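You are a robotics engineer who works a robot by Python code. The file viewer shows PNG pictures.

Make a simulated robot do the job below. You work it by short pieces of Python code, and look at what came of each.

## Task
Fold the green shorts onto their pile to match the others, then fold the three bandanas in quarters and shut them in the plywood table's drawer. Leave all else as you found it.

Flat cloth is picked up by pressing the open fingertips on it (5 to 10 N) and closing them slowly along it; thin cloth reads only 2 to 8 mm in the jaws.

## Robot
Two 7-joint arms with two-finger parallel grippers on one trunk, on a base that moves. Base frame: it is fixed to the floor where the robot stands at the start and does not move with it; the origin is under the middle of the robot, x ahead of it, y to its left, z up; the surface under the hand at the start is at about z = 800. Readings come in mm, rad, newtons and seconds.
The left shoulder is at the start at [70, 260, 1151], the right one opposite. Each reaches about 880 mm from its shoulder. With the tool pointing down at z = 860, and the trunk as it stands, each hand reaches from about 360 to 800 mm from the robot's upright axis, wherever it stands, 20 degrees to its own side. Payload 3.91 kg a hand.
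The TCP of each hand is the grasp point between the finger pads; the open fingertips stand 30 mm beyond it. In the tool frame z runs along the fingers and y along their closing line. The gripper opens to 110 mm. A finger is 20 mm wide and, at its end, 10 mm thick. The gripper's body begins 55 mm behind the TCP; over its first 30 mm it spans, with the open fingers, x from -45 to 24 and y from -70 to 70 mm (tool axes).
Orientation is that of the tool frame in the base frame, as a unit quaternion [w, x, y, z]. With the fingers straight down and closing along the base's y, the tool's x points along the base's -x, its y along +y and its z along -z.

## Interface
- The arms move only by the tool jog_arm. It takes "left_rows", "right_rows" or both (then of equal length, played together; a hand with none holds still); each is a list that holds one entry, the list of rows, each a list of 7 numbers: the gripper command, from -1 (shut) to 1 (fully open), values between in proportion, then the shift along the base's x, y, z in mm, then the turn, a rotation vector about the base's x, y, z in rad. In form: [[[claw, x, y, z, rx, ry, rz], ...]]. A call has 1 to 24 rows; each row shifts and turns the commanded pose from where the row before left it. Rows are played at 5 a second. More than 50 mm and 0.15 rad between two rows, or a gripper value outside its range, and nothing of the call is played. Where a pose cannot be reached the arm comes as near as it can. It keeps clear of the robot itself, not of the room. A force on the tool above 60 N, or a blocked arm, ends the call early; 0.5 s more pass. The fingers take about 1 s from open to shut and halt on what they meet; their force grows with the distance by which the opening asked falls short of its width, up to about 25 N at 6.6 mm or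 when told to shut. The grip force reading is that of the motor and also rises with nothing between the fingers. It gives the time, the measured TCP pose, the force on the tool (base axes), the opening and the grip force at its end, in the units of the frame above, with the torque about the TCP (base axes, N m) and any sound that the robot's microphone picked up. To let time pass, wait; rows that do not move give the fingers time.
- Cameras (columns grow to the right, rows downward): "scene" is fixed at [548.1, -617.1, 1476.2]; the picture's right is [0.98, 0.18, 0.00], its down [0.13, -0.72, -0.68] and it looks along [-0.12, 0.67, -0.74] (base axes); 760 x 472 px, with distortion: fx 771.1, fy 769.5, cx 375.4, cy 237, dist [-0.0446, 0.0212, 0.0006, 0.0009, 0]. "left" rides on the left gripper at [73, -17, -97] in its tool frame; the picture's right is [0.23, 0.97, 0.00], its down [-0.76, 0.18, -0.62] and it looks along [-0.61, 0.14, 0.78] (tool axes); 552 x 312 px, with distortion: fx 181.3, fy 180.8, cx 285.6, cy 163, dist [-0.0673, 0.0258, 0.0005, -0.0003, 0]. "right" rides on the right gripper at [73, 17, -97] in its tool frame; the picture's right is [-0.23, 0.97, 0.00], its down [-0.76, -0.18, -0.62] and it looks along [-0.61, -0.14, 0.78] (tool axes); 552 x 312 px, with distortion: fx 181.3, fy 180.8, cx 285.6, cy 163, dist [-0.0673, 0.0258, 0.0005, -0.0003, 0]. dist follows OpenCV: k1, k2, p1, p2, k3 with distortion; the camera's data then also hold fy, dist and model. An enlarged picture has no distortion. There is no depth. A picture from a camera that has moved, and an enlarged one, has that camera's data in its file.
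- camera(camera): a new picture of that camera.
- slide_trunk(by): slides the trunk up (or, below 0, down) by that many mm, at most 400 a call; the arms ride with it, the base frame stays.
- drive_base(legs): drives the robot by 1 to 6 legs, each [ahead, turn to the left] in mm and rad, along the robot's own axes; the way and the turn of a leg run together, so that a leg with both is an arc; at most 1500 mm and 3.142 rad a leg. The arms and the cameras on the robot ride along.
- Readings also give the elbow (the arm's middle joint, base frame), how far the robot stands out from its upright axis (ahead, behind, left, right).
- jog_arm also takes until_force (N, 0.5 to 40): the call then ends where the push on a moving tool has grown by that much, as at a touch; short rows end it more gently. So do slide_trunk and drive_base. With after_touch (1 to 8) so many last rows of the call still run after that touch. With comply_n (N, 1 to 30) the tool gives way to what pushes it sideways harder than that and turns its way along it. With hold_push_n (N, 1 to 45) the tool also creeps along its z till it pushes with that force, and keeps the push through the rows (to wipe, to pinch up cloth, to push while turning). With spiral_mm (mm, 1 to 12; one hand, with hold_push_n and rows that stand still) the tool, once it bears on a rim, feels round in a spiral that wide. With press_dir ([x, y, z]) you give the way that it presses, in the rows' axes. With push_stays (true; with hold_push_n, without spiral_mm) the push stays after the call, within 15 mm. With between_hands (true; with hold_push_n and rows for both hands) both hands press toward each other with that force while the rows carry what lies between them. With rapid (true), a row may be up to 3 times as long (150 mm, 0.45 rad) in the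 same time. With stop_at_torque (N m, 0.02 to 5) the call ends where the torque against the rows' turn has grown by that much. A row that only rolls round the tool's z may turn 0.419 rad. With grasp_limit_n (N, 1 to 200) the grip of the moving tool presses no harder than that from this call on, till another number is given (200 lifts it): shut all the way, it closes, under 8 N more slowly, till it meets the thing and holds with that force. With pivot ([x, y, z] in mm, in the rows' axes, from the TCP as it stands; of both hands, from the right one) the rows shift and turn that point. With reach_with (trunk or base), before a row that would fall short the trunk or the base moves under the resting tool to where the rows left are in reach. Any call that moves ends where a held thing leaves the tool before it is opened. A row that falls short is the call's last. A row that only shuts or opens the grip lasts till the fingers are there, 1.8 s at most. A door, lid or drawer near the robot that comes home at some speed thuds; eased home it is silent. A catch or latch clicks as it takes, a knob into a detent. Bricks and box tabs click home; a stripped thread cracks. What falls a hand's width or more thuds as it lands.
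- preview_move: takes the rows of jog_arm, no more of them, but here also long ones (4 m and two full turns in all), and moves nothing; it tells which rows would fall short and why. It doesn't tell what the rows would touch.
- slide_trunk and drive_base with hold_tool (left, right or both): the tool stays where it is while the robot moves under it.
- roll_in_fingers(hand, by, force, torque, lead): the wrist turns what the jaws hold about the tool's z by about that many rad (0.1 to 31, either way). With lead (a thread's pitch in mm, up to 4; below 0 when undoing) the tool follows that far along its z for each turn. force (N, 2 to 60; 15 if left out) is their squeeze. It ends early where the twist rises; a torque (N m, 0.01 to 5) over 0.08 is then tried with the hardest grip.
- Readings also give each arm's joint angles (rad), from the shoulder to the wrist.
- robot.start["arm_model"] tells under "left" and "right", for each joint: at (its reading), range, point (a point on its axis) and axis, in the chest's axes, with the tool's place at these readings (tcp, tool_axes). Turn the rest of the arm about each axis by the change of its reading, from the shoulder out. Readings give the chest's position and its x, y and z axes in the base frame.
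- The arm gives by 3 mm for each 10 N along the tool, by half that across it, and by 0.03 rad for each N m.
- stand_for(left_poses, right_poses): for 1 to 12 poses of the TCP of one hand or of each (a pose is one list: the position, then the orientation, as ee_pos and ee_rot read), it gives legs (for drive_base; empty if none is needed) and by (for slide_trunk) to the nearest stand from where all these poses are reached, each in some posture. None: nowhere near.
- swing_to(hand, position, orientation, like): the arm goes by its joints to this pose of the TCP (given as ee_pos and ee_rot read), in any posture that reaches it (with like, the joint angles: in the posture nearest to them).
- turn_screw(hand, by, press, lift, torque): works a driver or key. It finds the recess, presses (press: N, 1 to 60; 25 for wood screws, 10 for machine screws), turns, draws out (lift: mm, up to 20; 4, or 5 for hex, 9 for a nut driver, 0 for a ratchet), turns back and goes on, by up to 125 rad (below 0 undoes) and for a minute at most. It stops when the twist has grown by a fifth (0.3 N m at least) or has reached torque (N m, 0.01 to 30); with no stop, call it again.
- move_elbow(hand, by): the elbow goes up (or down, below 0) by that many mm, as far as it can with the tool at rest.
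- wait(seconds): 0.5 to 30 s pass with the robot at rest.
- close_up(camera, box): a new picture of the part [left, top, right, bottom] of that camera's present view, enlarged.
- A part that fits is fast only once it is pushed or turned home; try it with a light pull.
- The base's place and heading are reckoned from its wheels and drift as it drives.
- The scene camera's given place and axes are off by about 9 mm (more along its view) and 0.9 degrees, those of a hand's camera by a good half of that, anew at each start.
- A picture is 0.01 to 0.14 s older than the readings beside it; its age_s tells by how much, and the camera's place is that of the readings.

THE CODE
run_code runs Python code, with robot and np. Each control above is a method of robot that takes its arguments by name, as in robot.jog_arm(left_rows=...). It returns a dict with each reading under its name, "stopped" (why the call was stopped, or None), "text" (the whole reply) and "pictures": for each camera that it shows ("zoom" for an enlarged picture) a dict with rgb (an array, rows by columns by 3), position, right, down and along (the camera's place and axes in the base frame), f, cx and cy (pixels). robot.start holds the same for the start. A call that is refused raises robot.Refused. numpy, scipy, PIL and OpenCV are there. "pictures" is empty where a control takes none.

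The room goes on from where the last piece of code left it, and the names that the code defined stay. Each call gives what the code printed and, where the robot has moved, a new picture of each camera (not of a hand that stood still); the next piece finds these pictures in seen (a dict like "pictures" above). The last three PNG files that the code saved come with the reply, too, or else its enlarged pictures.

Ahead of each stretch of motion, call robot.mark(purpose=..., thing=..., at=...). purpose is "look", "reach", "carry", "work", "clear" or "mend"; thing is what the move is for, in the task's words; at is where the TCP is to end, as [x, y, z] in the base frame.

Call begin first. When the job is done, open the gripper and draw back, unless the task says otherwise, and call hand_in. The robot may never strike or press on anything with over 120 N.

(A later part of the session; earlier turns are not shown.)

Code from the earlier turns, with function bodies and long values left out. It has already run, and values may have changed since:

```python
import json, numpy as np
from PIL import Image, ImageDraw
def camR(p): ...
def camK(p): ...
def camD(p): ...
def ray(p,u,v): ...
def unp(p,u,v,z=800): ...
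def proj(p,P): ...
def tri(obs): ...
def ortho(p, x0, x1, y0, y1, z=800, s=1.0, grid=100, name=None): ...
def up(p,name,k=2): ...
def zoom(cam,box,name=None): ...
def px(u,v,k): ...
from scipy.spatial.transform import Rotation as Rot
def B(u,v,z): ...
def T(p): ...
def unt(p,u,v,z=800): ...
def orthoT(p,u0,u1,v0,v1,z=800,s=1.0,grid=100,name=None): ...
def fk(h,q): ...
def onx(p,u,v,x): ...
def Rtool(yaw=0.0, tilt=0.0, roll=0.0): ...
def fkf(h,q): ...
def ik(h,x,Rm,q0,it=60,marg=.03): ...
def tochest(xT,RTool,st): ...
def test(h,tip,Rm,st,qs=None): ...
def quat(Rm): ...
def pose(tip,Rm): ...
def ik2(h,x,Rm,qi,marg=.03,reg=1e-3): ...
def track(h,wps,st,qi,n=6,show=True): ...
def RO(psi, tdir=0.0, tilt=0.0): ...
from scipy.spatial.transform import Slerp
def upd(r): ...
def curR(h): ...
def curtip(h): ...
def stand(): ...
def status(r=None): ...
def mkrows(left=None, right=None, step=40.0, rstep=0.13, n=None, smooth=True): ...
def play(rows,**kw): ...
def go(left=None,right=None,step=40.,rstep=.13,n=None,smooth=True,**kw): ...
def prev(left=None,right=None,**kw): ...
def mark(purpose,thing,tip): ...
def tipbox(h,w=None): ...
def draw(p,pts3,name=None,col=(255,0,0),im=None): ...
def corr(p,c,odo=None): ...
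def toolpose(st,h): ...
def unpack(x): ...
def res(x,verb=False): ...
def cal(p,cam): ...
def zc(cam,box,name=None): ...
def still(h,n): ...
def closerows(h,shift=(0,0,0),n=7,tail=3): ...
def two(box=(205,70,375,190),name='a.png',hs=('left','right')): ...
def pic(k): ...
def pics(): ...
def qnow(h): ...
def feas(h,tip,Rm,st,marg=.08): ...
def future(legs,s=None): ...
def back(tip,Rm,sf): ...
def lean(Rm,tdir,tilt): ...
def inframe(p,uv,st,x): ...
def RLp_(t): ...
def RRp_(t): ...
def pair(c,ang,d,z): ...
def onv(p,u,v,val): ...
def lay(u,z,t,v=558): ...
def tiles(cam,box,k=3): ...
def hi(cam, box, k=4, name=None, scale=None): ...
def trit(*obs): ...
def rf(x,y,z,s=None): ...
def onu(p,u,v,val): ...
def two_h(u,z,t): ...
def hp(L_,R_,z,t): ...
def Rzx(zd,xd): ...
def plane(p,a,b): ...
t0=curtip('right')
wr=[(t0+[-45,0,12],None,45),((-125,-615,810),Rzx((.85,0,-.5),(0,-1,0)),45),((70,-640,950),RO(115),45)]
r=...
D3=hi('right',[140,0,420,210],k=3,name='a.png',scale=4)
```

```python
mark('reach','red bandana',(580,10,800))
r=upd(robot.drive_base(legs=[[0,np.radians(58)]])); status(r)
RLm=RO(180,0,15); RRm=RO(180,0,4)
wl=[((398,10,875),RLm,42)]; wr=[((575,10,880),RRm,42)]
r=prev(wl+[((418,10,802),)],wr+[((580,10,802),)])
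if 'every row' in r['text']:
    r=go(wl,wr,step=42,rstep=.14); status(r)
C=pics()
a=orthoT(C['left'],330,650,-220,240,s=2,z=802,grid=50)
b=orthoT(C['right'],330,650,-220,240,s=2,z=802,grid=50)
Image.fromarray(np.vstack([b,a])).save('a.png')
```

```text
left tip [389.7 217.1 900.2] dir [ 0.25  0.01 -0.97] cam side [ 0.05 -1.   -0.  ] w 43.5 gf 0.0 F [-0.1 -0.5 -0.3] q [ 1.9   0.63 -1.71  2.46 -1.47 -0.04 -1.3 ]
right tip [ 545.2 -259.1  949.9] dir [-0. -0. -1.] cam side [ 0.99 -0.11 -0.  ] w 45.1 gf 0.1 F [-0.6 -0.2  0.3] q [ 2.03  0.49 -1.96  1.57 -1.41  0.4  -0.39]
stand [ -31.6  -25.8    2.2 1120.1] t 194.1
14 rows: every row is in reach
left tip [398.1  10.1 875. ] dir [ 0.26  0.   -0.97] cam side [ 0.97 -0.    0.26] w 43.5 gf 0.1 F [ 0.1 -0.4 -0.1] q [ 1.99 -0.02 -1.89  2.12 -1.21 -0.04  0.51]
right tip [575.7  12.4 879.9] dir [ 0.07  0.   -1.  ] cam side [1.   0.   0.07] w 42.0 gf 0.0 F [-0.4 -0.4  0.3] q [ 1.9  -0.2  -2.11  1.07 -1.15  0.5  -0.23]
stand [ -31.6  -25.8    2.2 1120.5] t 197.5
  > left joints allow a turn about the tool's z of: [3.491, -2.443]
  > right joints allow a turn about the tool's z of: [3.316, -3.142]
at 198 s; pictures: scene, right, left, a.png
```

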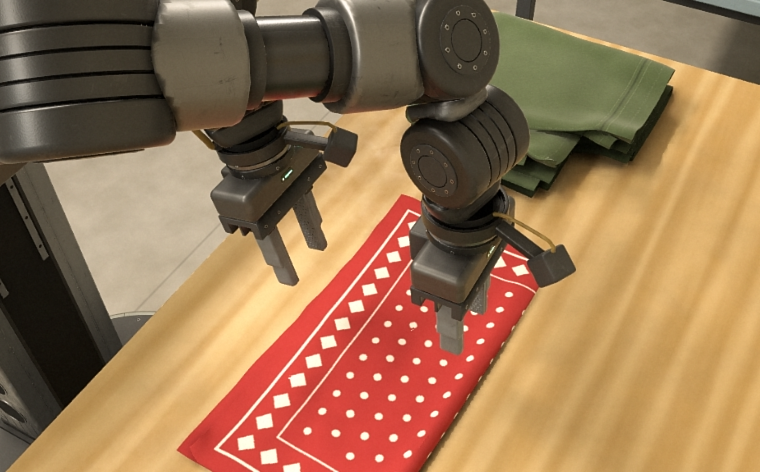

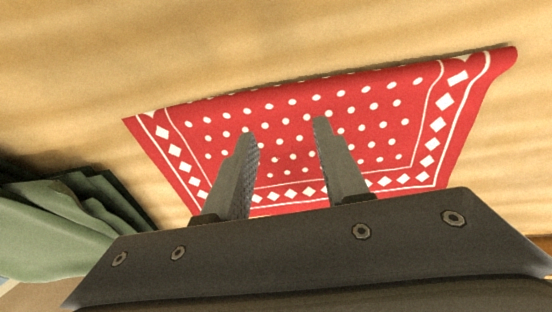

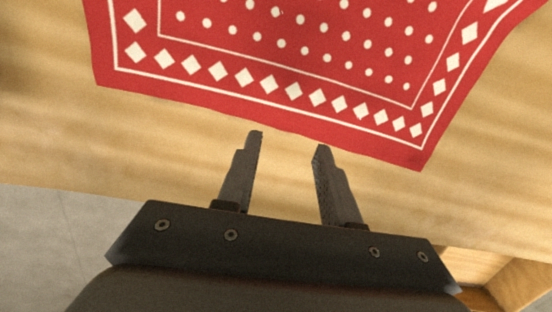

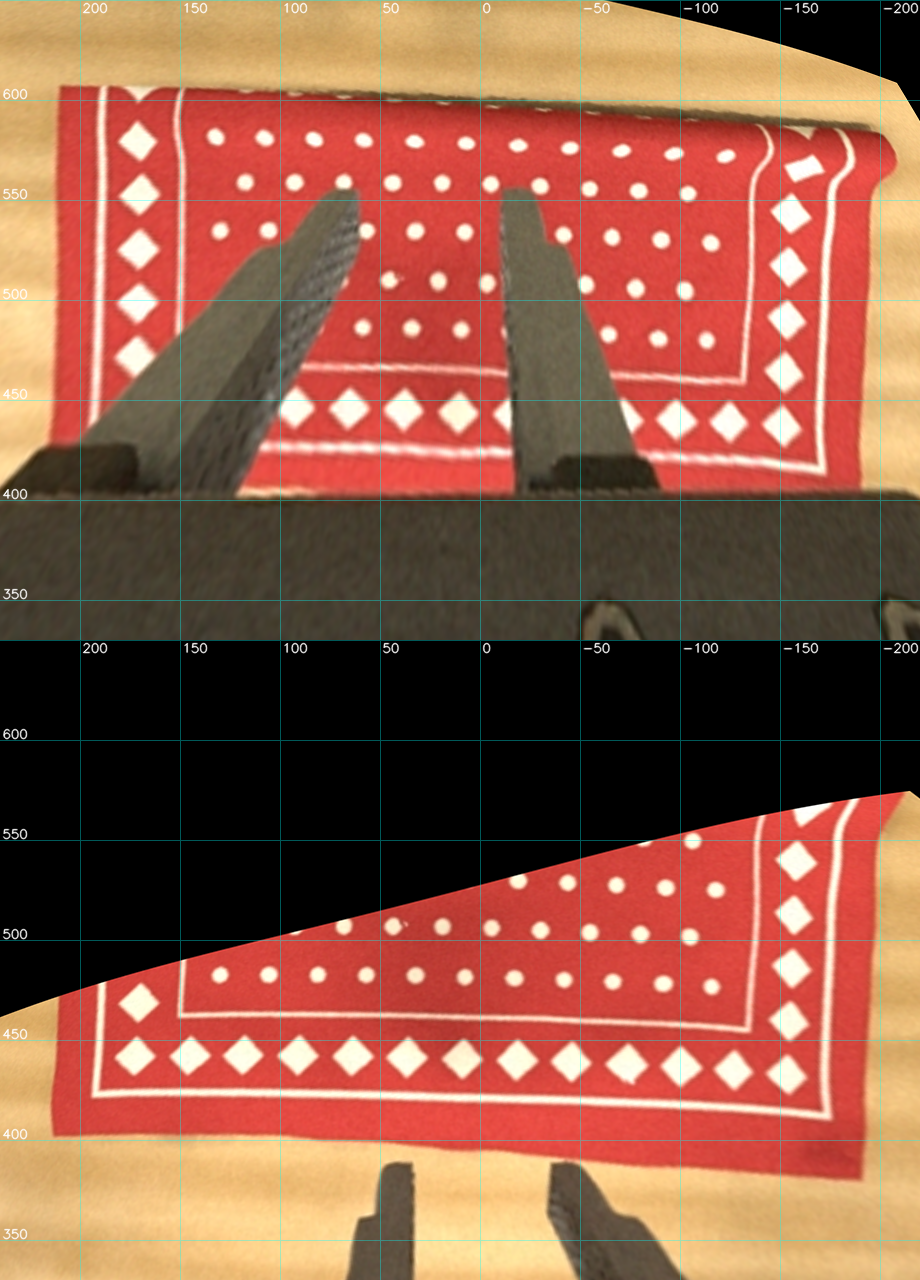

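```python
r=go([((415,10,813),RLm,42)],[((581,7,813),RRm,42)],step=22)
r=play({h:still(h,6) for h in('left','right')},hold_push_n=7,push_stays=True); status(r)
mark('work','red bandana',(500,9,1050))
r=play({'left':closerows('left',n=6,tail=4),'right':closerows('right',n=6,tail=4)},hold_push_n=7); status(r)
_=two(name='a.png')
```

```text
left tip [418.4  10.  804.2] dir [ 0.26 -0.   -0.97] cam side [ 0.97 -0.    0.26] w 40.7 gf 1.4 F [ 1.  -0.3  7.9] q [ 1.83 -0.04 -2.    2.   -1.17 -0.19  0.4 ]
right tip [581.6   7.  801.4] dir [ 0.07 -0.   -1.  ] cam side [1.   0.   0.07] w 42.0 gf 0.1 F [-0.  -1.2  7. ] q [ 1.75 -0.21 -2.17  1.   -1.08  0.41 -0.25]
stand [ -31.6  -25.8    2.2 1120.7] t 201.2
  > left joints allow a turn about the tool's z of: [3.491, -2.618]
  > right joints allow a turn about the tool's z of: [3.491, -2.967]
left tip [419.1  10.  804.2] dir [ 0.26 -0.   -0.96] cam side [0.96 0.   0.26] w 3.8 gf 5.8 F [0.9 0.4 7.4] q [ 1.82 -0.04 -2.    2.01 -1.17 -0.19  0.4 ]
right tip [581.1   6.5 801.4] dir [ 0.07 -0.   -1.  ] cam side [ 1.   -0.    0.07] w 7.6 gf 13.8 F [-2.5 -1.7  8.5] q [ 1.75 -0.21 -2.17  1.   -1.09  0.41 -0.25]
stand [ -31.6  -25.8    2.2 1120.5] t 209.2
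  > left joints allow a turn about the tool's z of: [3.491, -2.618]
  > right joints allow a turn about the tool's z of: [3.491, -2.967]
at 209 s; pictures: scene, right, left, a.png
```

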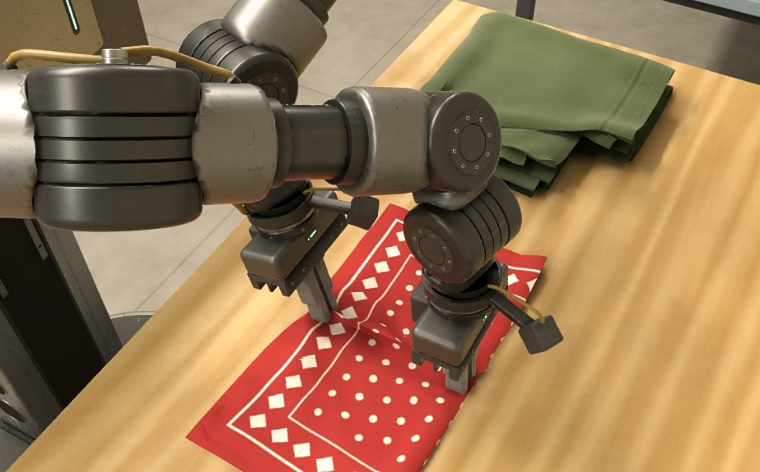

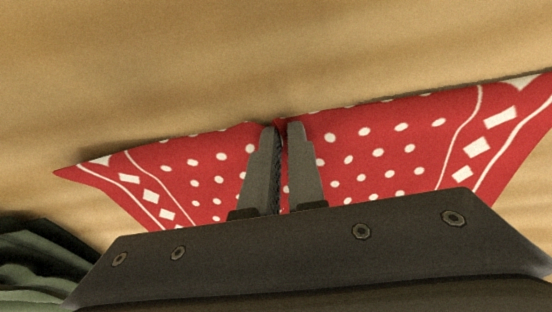

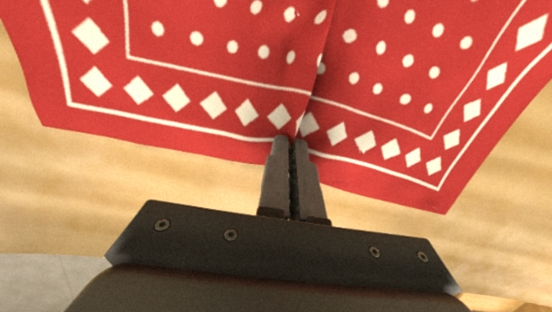

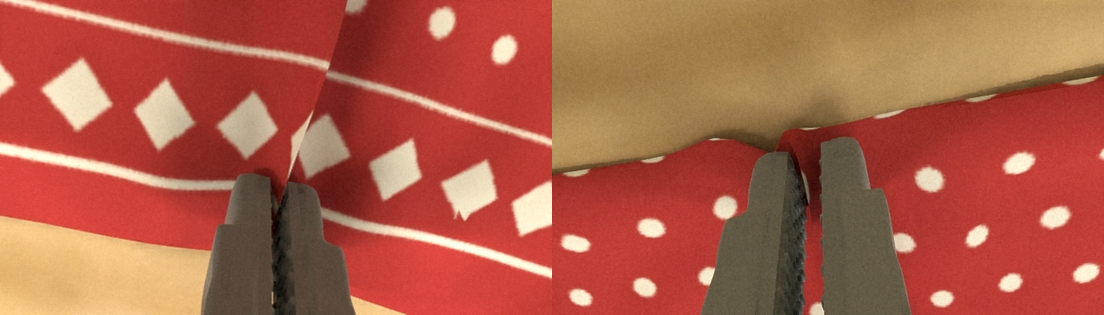

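```python
r=go([((420,10,850),)],[((580,7,848),)],step=16); status(r)
_=two(box=(130,40,450,220),name='a.png')
z=zc('scene',[180,180,580,472],'b.png')
```

```text
left tip [420.1  10.1 846.7] dir [ 0.26 -0.   -0.97] cam side [ 0.97 -0.    0.26] w 3.1 gf 4.3 F [ 0.2 -0.5 -0.2] q [ 1.91 -0.01 -1.93  2.04 -1.2  -0.1   0.41]
right tip [581.1   7.4 844.6] dir [ 0.07 -0.   -1.  ] cam side [1.   0.   0.07] w 1.9 gf 25.2 F [-0.5 -0.2  0. ] q [ 1.83 -0.2  -2.13  1.03 -1.14  0.46 -0.25]
stand [ -31.6  -25.8    2.2 1120.5] t 210.5
  > left joints allow a turn about the tool's z of: [3.491, -2.618]
  > right joints allow a turn about the tool's z of: [3.491, -3.142]
at 211 s; pictures: scene, right, left, a.png, b.png
```

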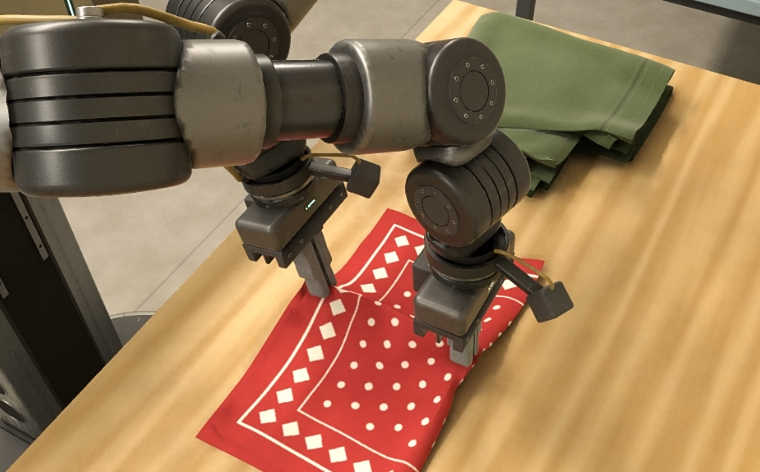

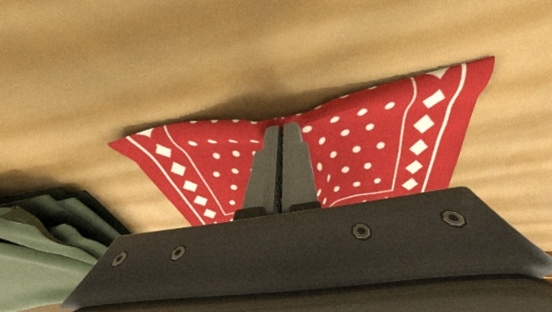

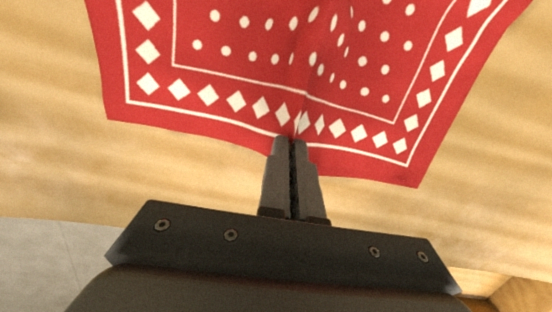

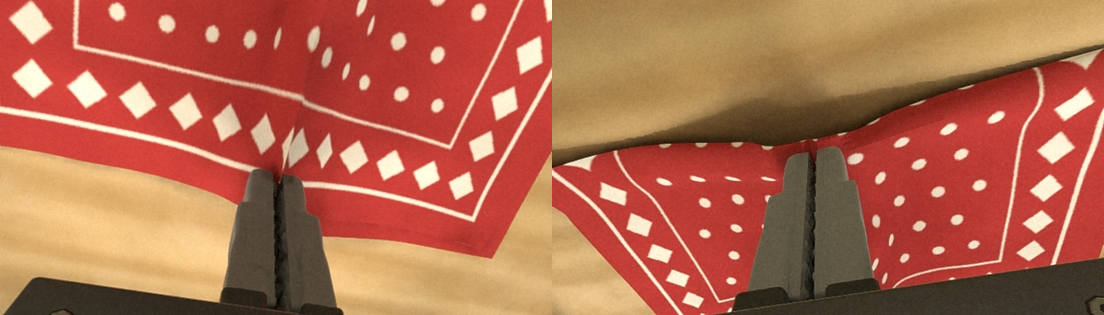

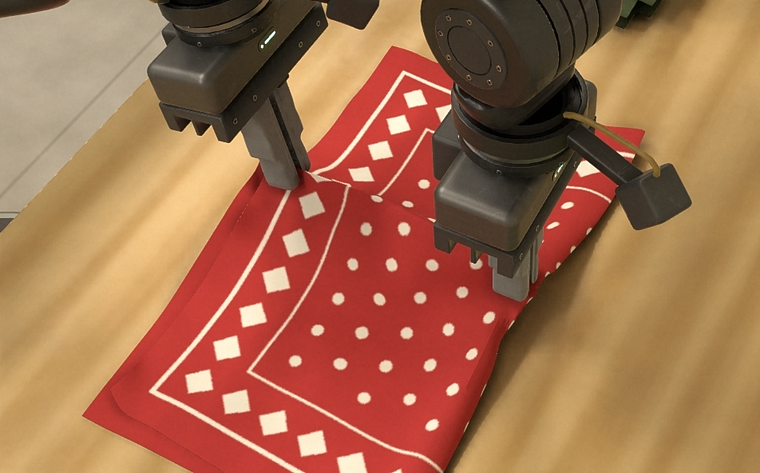

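```python
z=zc('scene',[230,240,370,350])
draw(z,[B(397,10,801),B(397,-40,801),B(394,-90,801),B(398,10,850)],'a.png',col=(0,0,255))
```

```text
at 211 s; pictures: a.png
```

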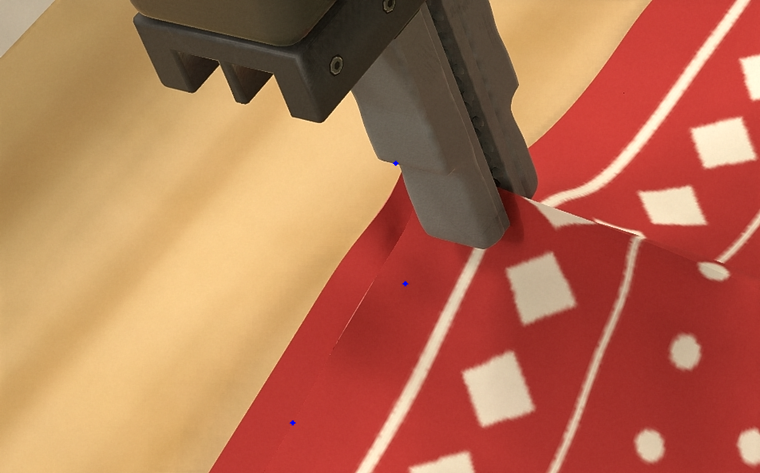

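```python
SEED={'left':[np.array([1.9,0,-1.9,1.9,-1.1,0,.4]),np.array([1.5,0,-2.1,1.4,-.8,-.3,.4])],'right':[np.array([1.8,-.1,-2.1,1.1,-1.1,.4,-.2]),np.array([1.4,0,-2.1,1.1,-.8,0,-.2])]}
RLd=RO(90,-90,15); RRd=RO(90,-90,8)
for zc_ in (1120,1050):
 for ub,vb,hdg in ((0,-125,-72),(0,-125,-80),(-30,-130,-72),(-30,-160,-65),(15,-125,-78),(30,-130,-85)):
    s_=(ub,vb,np.radians(hdg),zc_); f=lambda h,t,Rm: int(round(feas(h,t,Rm,s_,marg=.05)[0]))
    print(zc_,(ub,vb,hdg),[(vl,[(f('left',(u_,vl,z_),RLd),f('right',(u_,vl-161,z_),RRd)) for u_,z_ in ((215,1020),(220,865),(25,685))]) for vl in (-605,-455)])
```

```text
1120 (0, -125, -72) [(-605, [(0, 14), (0, 6), (0, 0)]), (-455, [(0, 0), (1, 0), (0, 0)])]
1120 (0, -125, -80) [(-605, [(0, 54), (0, 48), (0, 0)]), (-455, [(14, 13), (34, 11), (0, 0)])]
1120 (-30, -130, -72) [(-605, [(0, 29), (0, 24), (0, 0)]), (-455, [(0, 0), (9, 0), (0, 0)])]
1120 (-30, -160, -65) [(-605, [(0, 0), (0, 0), (0, 0)]), (-455, [(0, 0), (6, 0), (5, 0)])]
1120 (15, -125, -78) [(-605, [(0, 34), (0, 28), (0, 0)]), (-455, [(4, 0), (23, 0), (0, 0)])]
1120 (30, -130, -85) [(-605, [(0, 59), (0, 53), (0, 0)]), (-455, [(30, 16), (52, 16), (0, 0)])]
1050 (0, -125, -72) [(-605, [(0, 28), (0, 8), (0, 0)]), (-455, [(0, 0), (2, 0), (4, 0)])]
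1050 (0, -125, -80) [(-605, [(0, 61), (0, 50), (0, 0)]), (-455, [(0, 22), (35, 12), (0, 0)])]
1050 (-30, -130, -72) [(-605, [(0, 40), (0, 25), (0, 0)]), (-455, [(0, 7), (10, 0), (0, 0)])]
1050 (-30, -160, -65) [(-605, [(0, 8), (0, 0), (0, 0)]), (-455, [(0, 0), (7, 0), (12, 0)])]
1050 (15, -125, -78) [(-605, [(0, 43), (0, 30), (0, 0)]), (-455, [(0, 4), (23, 0), (0, 0)])]
1050 (30, -130, -85) [(-605, [(0, 67), (0, 55), (0, 0)]), (-455, [(0, 23), (52, 16), (0, 0)])]
at 211 s; pictures: none, as the robot has not moved
```

```python
legs=[[0,np.radians(-70)],[115,0]]; sf=future(legs); print(sf)
RLd=RO(90,-90,15); RRd=RO(90,-90,10)
tL,RLe=back((170,-600,1035),RLd,sf); tR,RRe=back((170,-761,1035),RRd,sf); print(tL,tR)
wl=[((420,10,930),),((430,10,1010),),(tL,RLe)]; wr=[((581,7,930),),((591,7,1010),),(tR,RRe)]
mark('carry','red bandana',(25,-761,690))
r=prev(wl,wr)
if 'every row' in r['text']:
    r=go(wl,wr,step=28); status(r)
    z=zc('scene',[230,60,760,420],'a.png')
```

```text
(np.float64(11.839072828488074), np.float64(-132.27622721332736), np.float64(-1.183645943005142), 1120.5)
[ 462.03148115  -37.13582303 1035.        ] [ 613.3219931  -92.2010661 1035.       ]
8 rows: every row is in reach
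left tip [ 461.9  -37.2 1034.9] dir [ 0.24 -0.09 -0.97] cam side [ 0.91 -0.33  0.26] w 3.1 gf 4.9 F [ 0.3 -0.5 -0.4] q [ 2.27  0.01 -1.82  1.75 -1.14  0.39 -0.15]
right tip [ 612.9  -92.9 1034.3] dir [ 0.16 -0.06 -0.99] cam side [ 0.92 -0.34  0.17] w 1.9 gf 25.0 F [-0.3 -0.1 -0.1] q [ 2.19 -0.06 -2.2   1.09 -1.27  0.67 -0.09]
stand [ -31.6  -25.8    2.2 1120.3] t 214.0
  > left joints allow a turn about the tool's z of: [3.142, -3.142]
  > right joints allow a turn about the tool's z of: [3.142, -3.142]
at 214 s; pictures: scene, right, left, a.png
```

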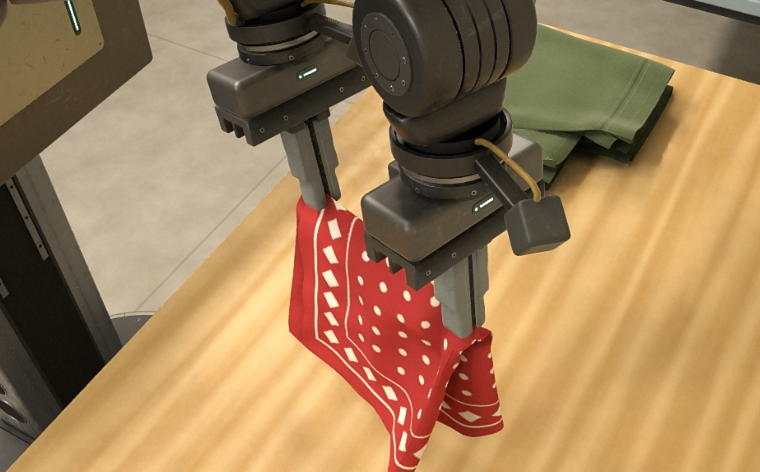

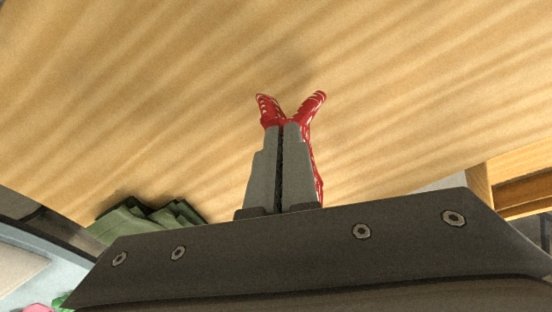

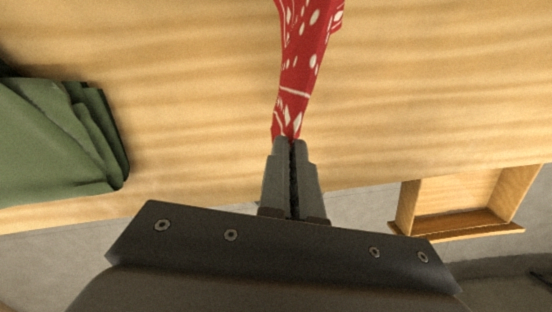

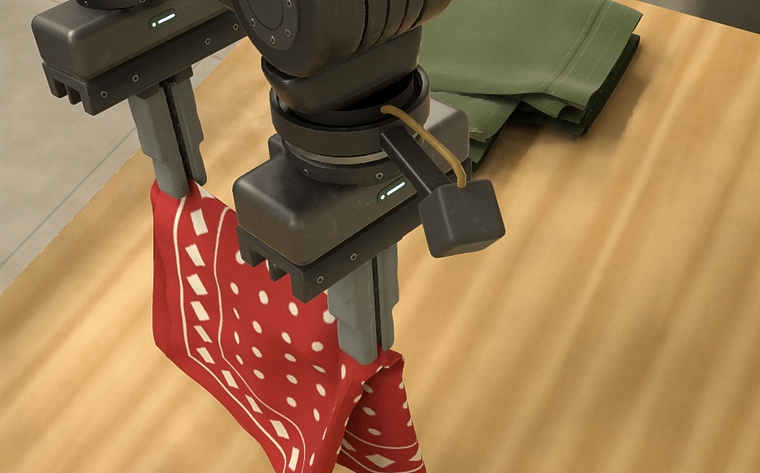

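```python
r=upd(robot.drive_base(legs=legs)); status(r)
C=pics()
a=orthoT(C['left'],-100,330,-860,-360,s=1.3,z=800,grid=50)
b=orthoT(C['right'],-100,330,-860,-360,s=1.3,z=800,grid=50)
c=orthoT(C['left'],-100,330,-860,-360,s=1.3,z=663,grid=50)
d=orthoT(C['right'],-100,330,-860,-360,s=1.3,z=663,grid=50)
Image.fromarray(np.vstack([np.hstack([a,b]),np.hstack([c,d])])).save('a.png')
```

```text
left tip [ 161.8 -605.5 1035.5] dir [-0.   -0.26 -0.97] cam side [-0.01 -0.97  0.26] w 3.1 gf 4.4 F [-0.3  0.2 -0.3] q [ 2.27  0.01 -1.82  1.75 -1.15  0.39 -0.15]
right tip [ 158.3 -766.8 1035. ] dir [-0.   -0.17 -0.98] cam side [-0.02 -0.98  0.17] w 1.9 gf 25.2 F [0.1 0.1 0.3] q [ 2.18 -0.06 -2.2   1.09 -1.27  0.67 -0.09]
stand [  11.7 -138.   -69.  1120.3] t 220.1
at 221 s; pictures: scene, right, left, a.png
```

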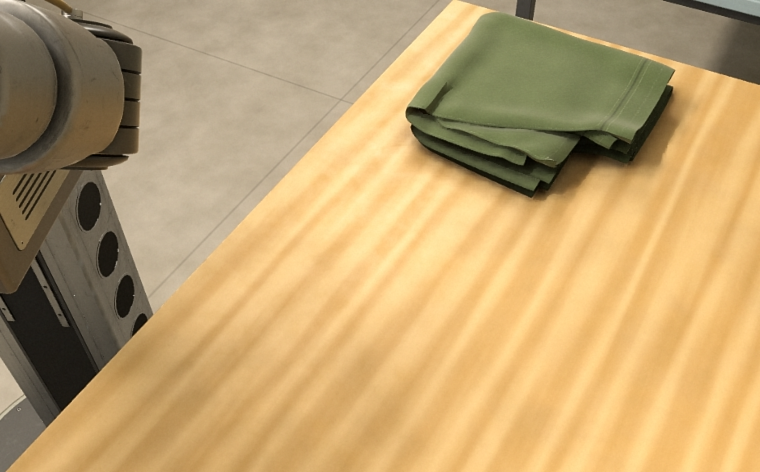

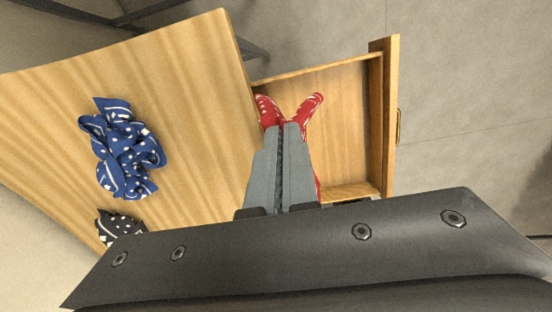

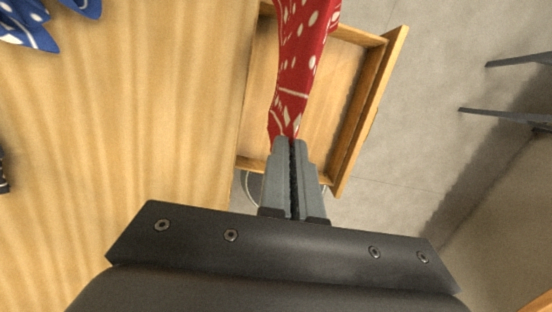

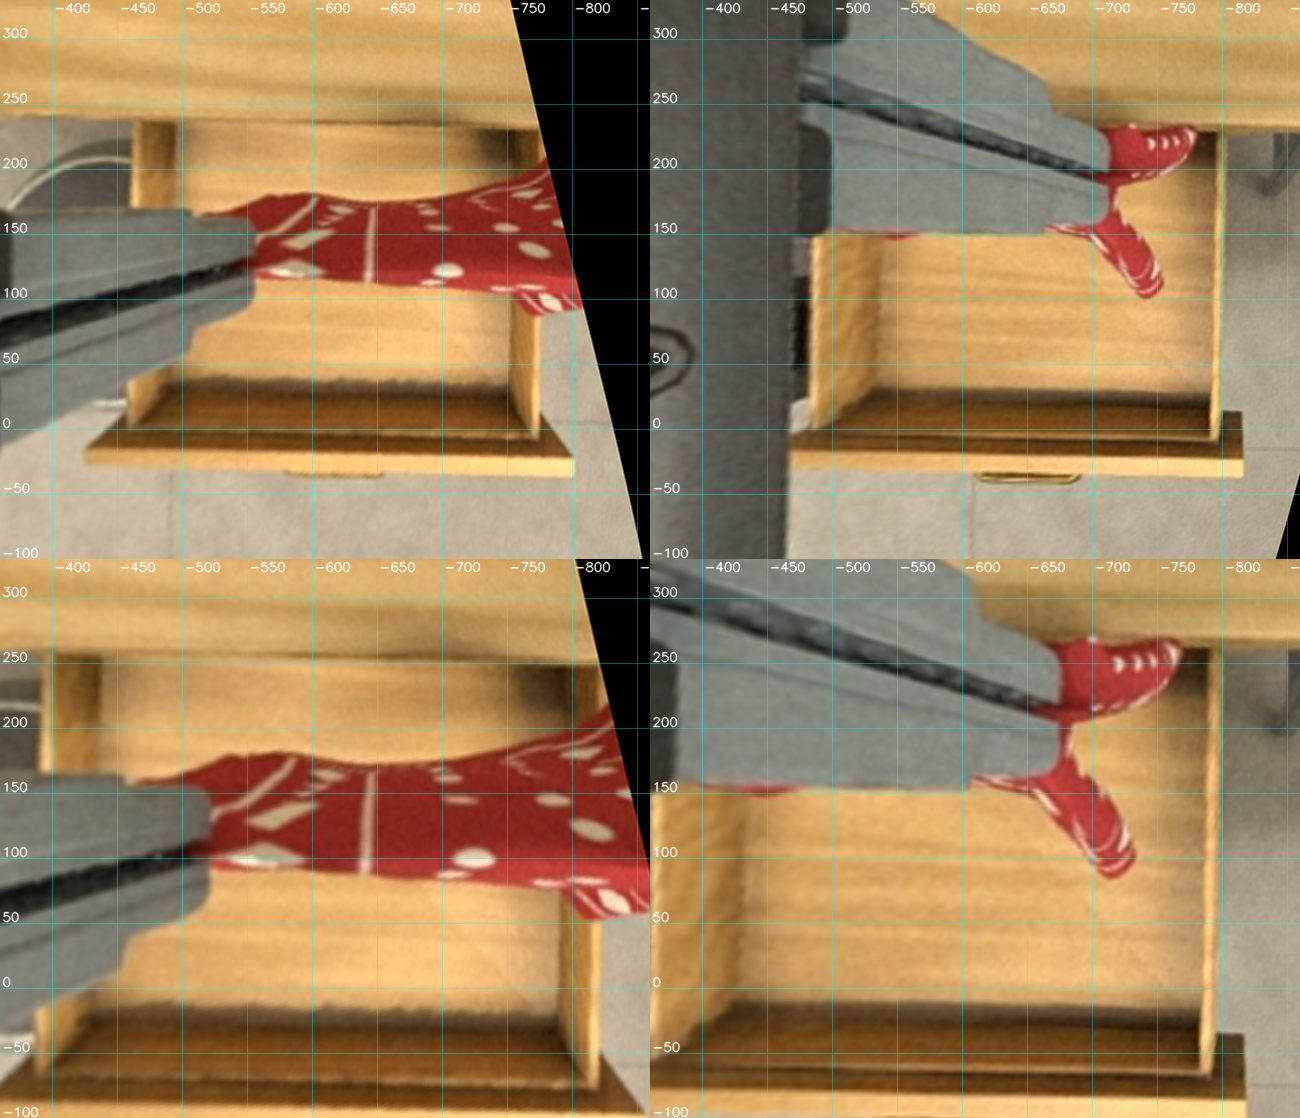

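```python
def dr(u,z,t,vl,d=161):
    return ((u,vl,z),lean(RLd,0,t)),((u-3,vl-d,z),lean(RRd,0,t))
VD=-598
W=[dr(60,960,-12,VD),dr(12,875,-24,VD),dr(20,850,-24,VD),dr(70,838,-18,VD),dr(118,815,-12,VD),dr(205,725,3,VD)]
r=prev([w[0] for w in W],[w[1] for w in W])
s_=stand()
_=track('left',[w[0] for w in W],s_,qnow('left')); _=track('right',[w[1] for w in W],s_,qnow('right'))
```

```text
12 rows: every row is in reach
left [  60 -598  960] err 0 worst 0 [ 2.08 -0.1  -1.77  1.79 -1.01  0.17  0.07] elbow [400. 194. 176.]
left [  12 -598  875] err 0 worst 0 [ 1.83 -0.1  -1.83  1.8  -0.82 -0.08  0.04] elbow [433. 193.  87.]
left [  20 -598  850] err 0 worst 0 [ 1.78 -0.09 -1.87  1.8  -0.8  -0.12  0.  ] elbow [438. 197.  69.]
left [  70 -598  838] err 0 worst 0 [ 1.81 -0.04 -1.92  1.83 -0.84 -0.11 -0.02] elbow [438. 215.  79.]
left [ 118 -598  815] err 0 worst 0 [ 1.81 -0.01 -1.99  1.85 -0.88 -0.13 -0.07] elbow [440. 227.  77.]
left [ 205 -598  725] err 0 worst 0 [ 1.71 -0.06 -2.19  1.76 -0.94 -0.25 -0.16] elbow [445. 214.  33.]
right [  57 -759  960] err 0 worst 0 [ 2.14  0.08 -2.23  1.44 -1.29  0.47 -0.02] elbow [ 399. -267.  189.]
right [   9 -759  875] err 0 worst 0 [ 1.99  0.03 -2.36  1.46 -1.32  0.38 -0.  ] elbow [ 425. -248.  135.]
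right [  17 -759  850] err 0 worst 0 [ 1.94  0.   -2.37  1.42 -1.3   0.36  0.01] elbow [ 431. -239.  115.]
right [  67 -759  838] err 0 worst 0 [ 1.9  -0.04 -2.33  1.32 -1.24  0.36  0.03] elbow [ 433. -223.  103.]
right [ 115 -759  815] err 0 worst 0 [ 1.84 -0.08 -2.3   1.22 -1.17  0.34  0.04] elbow [ 437. -207.   81.]
right [ 202 -759  725] err 0 worst 0 [ 1.63 -0.12 -2.27  1.03 -0.92  0.22  0.06] elbow [ 443. -191.    2.]
at 222 s; pictures: scene
```

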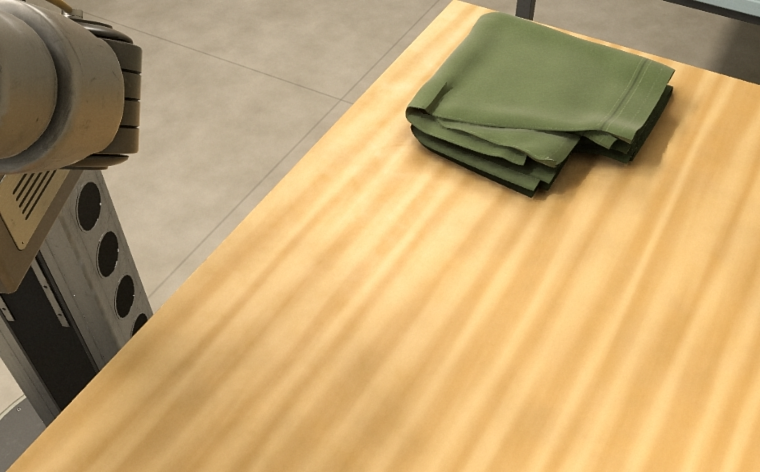

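```python
W=[dr(60,960,-8,VD),dr(8,878,-16,VD),dr(16,850,-16,VD),dr(65,840,-14,VD),dr(112,822,-10,VD)]
r=prev([w[0] for w in W],[w[1] for w in W])
if 'every row' in r['text']:
    r=go([w[0] for w in W],[w[1] for w in W],step=24); status(r)
a=hi('left',[230,0,470,190],k=3,scale=3,name='a.png'); b=hi('right',[230,0,470,190],k=3,scale=3,name='b.png')
```

```text
9 rows: every row is in reach
left tip [ 112.3 -598.7  821.3] dir [-0.17 -0.26 -0.95] cam side [ 0.04 -0.97  0.25] w 3.1 gf 4.9 F [-0.5 -0.3 -0.7] q [ 1.83 -0.05 -1.98  1.83 -0.91 -0.1  -0.04]
right tip [ 108.9 -759.7  821.7] dir [-0.18 -0.18 -0.97] cam side [ 0.03 -0.98  0.17] w 1.9 gf 24.6 F [0.2 0.2 0.6] q [ 1.85 -0.03 -2.26  1.28 -1.18  0.3   0.06]
stand [  11.7 -138.   -69.  1120.8] t 225.9
  > left joints allow a turn about the tool's z of: [3.142, -3.142]
  > right joints allow a turn about the tool's z of: [2.967, -3.142]
at 226 s; pictures: scene, right, left, a.png, b.png
```

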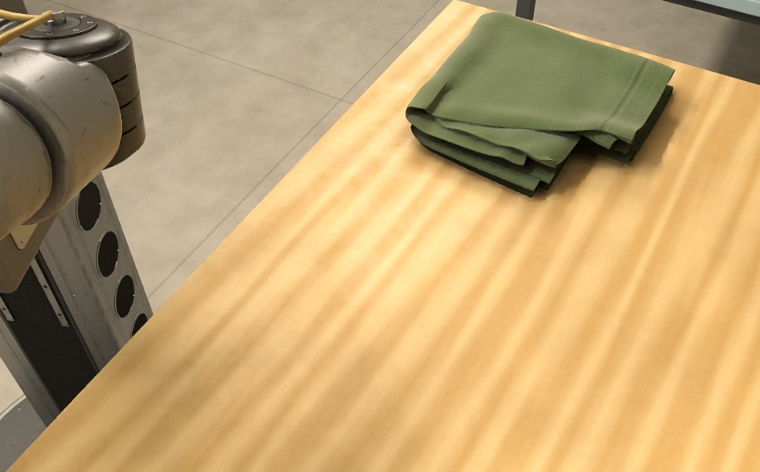

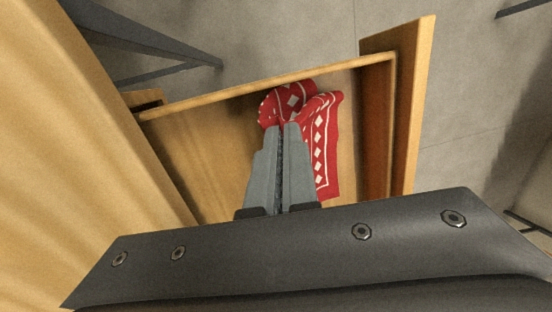

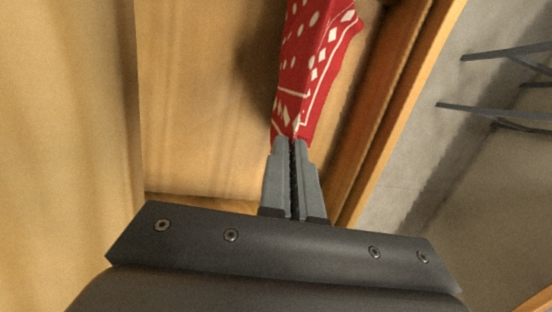

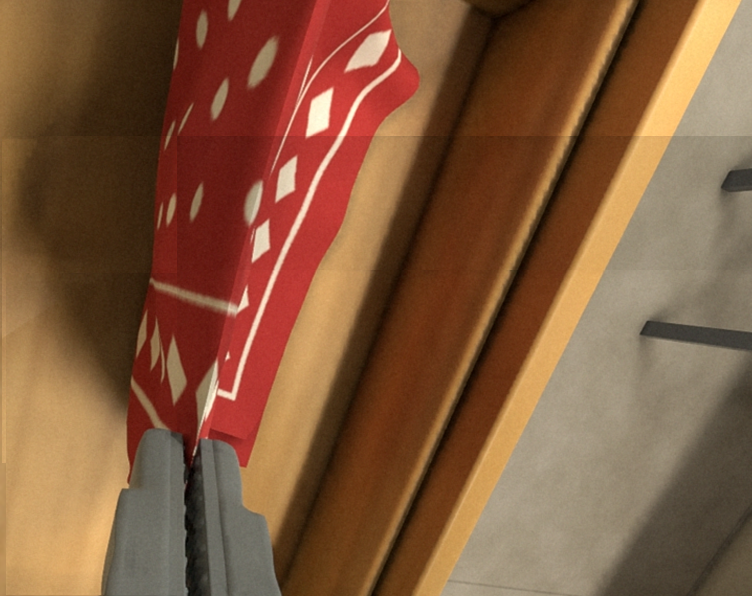

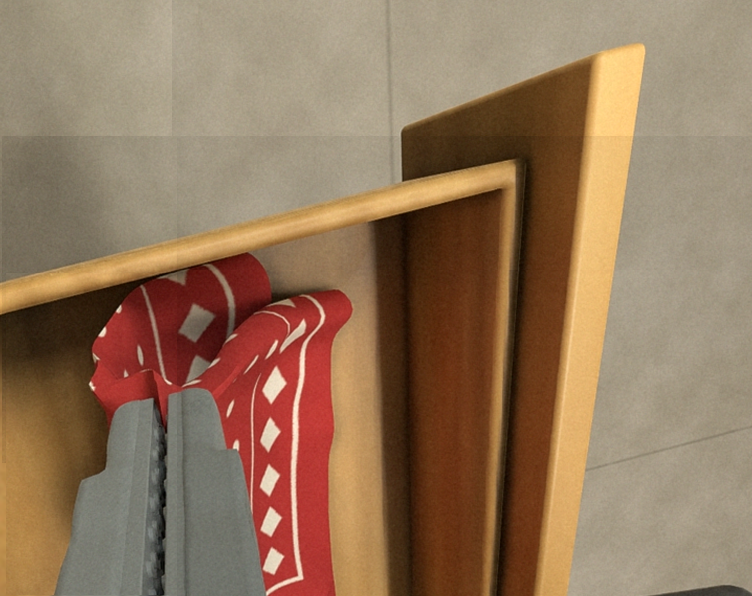

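```python
W=[dr(165,780,0,VD),dr(212,722,14,VD)]
r=prev([w[0] for w in W],[w[1] for w in W])
def bodymin(h,tip,Rm):
    P=np.array([tip+Rm@np.array([x,y,z]) for x in(-48,26) for y in(-70,70) for z in(-85,-130)]); return P
for w in W:
    for h,a in zip(('left','right'),w):
        P=bodymin(h,np.array(a[0],float),a[1]); print(h,[p.round(0).tolist() for p in P if p[0]>215 and p[2]<830])
```

```text
4 rows: every row is in reach
left []
right []
left [[263.0, -530.0, 807.0], [258.0, -601.0, 825.0]]
right [[259.0, -697.0, 812.0], [256.0, -770.0, 825.0]]
at 226 s; pictures: scene
```

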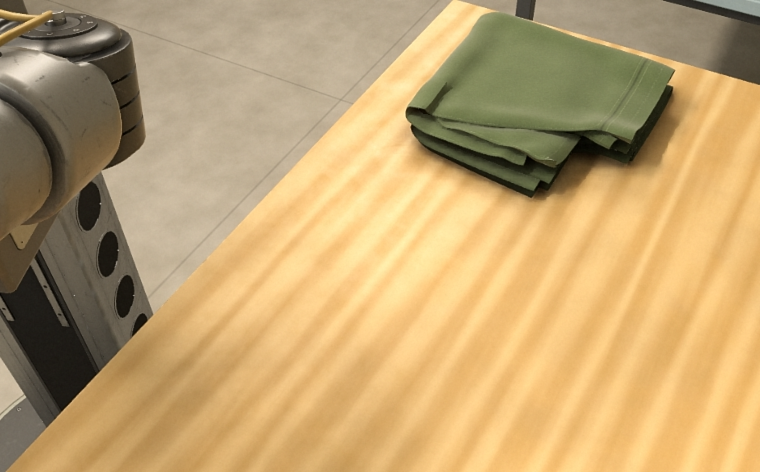

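```python
W=[dr(160,778,5,VD),dr(190,735,22,VD),dr(206,702,33,VD)]
def clearance(rows_w):
    # least distance of the gripper bodies from the table top's front block
    out=[]
    for h,k in(('left',0),('right',1)):
        pts=[(curtip(h),curR(h))]+[(np.array(w[k][0],float),w[k][1]) for w in rows_w]; m=1e9
        for (a,Ra),(b,Rb) in zip(pts[:-1],pts[1:]):
            for s in np.linspace(0,1,12):
                Rm=Slerp([0,1],Rot.from_matrix([Ra,Rb]))(s).as_matrix(); t=a+(b-a)*s
                P=np.array([t+Rm@np.array([x,y,z]) for x in(-48,26) for y in np.linspace(-70,70,15) for z in(-85,-110,-150)]+[t+Rm@np.array([x,y,z]) for x in(-10,10) for y in(-26,26) for z in np.linspace(-85,0,10)])
                d=np.hypot(np.maximum(EDGE-P[:,0],0),np.maximum(np.maximum(P[:,2]-800,765-P[:,2]),0)); m=min(m,d.min())
        out.append(round(m))
    return out
EDGE=232
print(clearance(W))
r=prev([w[0] for w in W],[w[1] for w in W])
if 'every row' in r['text'] and min(clearance(W))>=7:
    r=go([w[0] for w in W],[w[1] for w in W],step=20,rstep=.1); status(r)
    a=hi('left',[200,0,500,200],k=3,scale=2.5,name='a.png'); b=hi('right',[200,0,500,200],k=3,scale=2.5,name='b.png')
```

```text
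[5, 12]
6 rows: every row is in reach
at 226 s; pictures: scene
```

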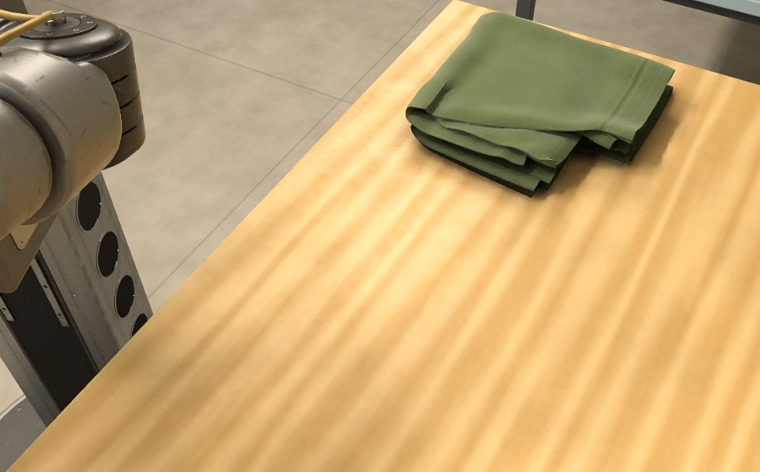

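```python
W=[dr(158,778,10,VD),dr(188,735,28,VD),dr(205,702,39,VD)]
print(clearance(W))
r=prev([w[0] for w in W],[w[1] for w in W])
if 'every row' in r['text'] and min(clearance(W))>=10:
    r=go([w[0] for w in W],[w[1] for w in W],step=20,rstep=.1); status(r)
    a=hi('left',[200,0,500,200],k=3,scale=2.5,name='a.png'); b=hi('right',[200,0,500,200],k=3,scale=2.5,name='b.png')
```

```text
[16, 23]
7 rows: left hand would fall short: row 6, 7 (row 6: joint 2, 5 at its end (1 is at the shoulder); short by 5.0 mm and 0.035 rad; the last pose is in reach with the trunk moved by 50.0 mm; with reach_with the robot looks for a place from which the rows are in reach)
at 226 s; pictures: scene
```

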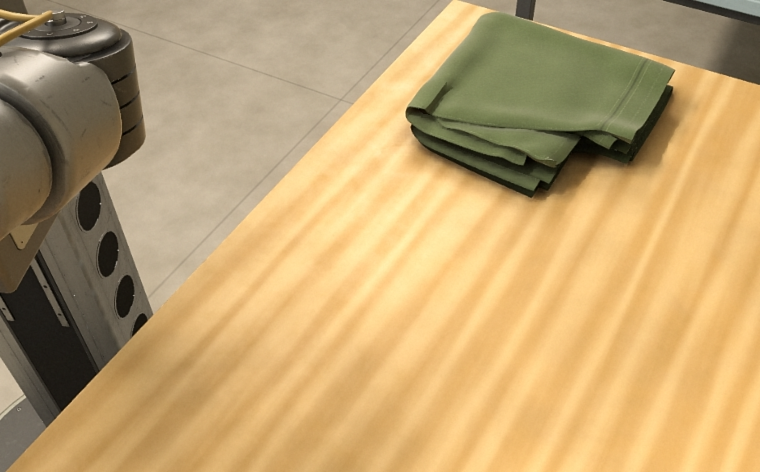

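```python
W=[dr(158,778,8,VD),dr(184,735,24,VD),dr(199,703,33,VD)]
print(clearance(W))
r=prev([w[0] for w in W],[w[1] for w in W])
if 'every row' in r['text'] and min(clearance(W))>=10:
    r=go([w[0] for w in W],[w[1] for w in W],step=20,rstep=.1); status(r)
    a=hi('left',[200,0,500,200],k=3,scale=2.5,name='a.png'); b=hi('right',[200,0,500,200],k=3,scale=2.5,name='b.png')
```

```text
[12, 19]
6 rows: left hand would fall short: row 6 (row 6: joint 2, 5 at its end (1 is at the shoulder); short by 8.0 mm and 0.035 rad; the last pose is in reach with the trunk moved by 50.0 mm; with reach_with the robot looks for a place from which the rows are in reach)
at 226 s; pictures: scene
```

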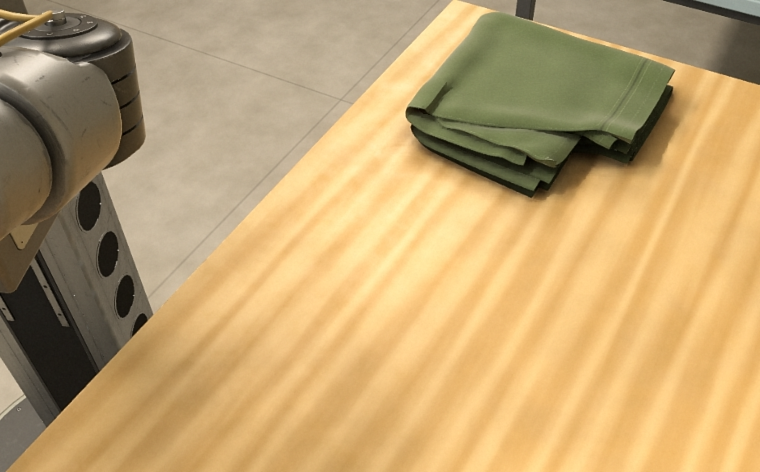

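```python
for e in ((192,715,27),(200,728,22),(208,740,14),(212,742,6)):
    W=[dr(158,785,e[2]/3,VD),dr(*e,VD)]
    print(e,clearance(W)); r=prev([w[0] for w in W],[w[1] for w in W])
```

```text
(192, 715, 27) [13, 20]
6 rows: every row is in reach
(200, 728, 22) [15, 20]
5 rows: every row is in reach
(208, 740, 14) [4, 6]
4 rows: every row is in reach
(212, 742, 6) [0, 0]
4 rows: every row is in reach
at 226 s; pictures: scene
```

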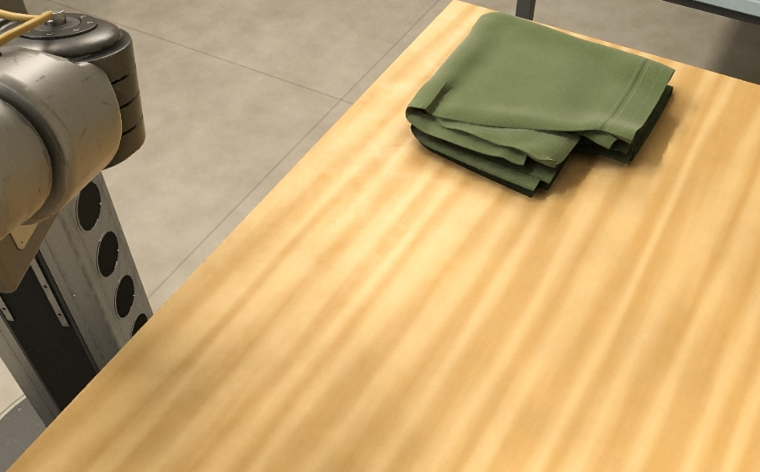

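```python
W=[dr(160,785,9,VD),dr(193,717,27,VD)]
r=prev([w[0] for w in W],[w[1] for w in W])
if 'every row' in r['text'] and min(clearance(W))>=10:
    r=go([w[0] for w in W],[w[1] for w in W],step=20,rstep=.1); status(r)
    a=hi('left',[200,0,500,200],k=3,scale=2.5,name='a.png'); b=hi('right',[200,0,500,200],k=3,scale=2.5,name='b.png')
```

```text
6 rows: every row is in reach
left tip [ 193.4 -598.2  717.3] dir [ 0.44 -0.26 -0.86] cam side [-0.12 -0.97  0.23] w 2.9 gf 4.0 F [-0.8 -0.7 -0.3] q [ 1.64 -0.41 -2.25  1.51 -1.32 -0.18 -0.06]
right tip [ 189.7 -759.5  716.5] dir [ 0.45 -0.17 -0.88] cam side [-0.07 -0.99  0.16] w 1.9 gf 24.7 F [-0.9  0.5 -0.9] q [ 1.55  0.26 -2.12  1.4  -0.54 -0.1  -0.  ]
stand [  11.7 -138.   -69.  1120.6] t 228.0
  > left joints allow a turn about the tool's z of: [2.967, -2.967]
  > right joints allow a turn about the tool's z of: [4.538, -3.142]
at 228 s; pictures: scene, right, left, a.png, b.png
```

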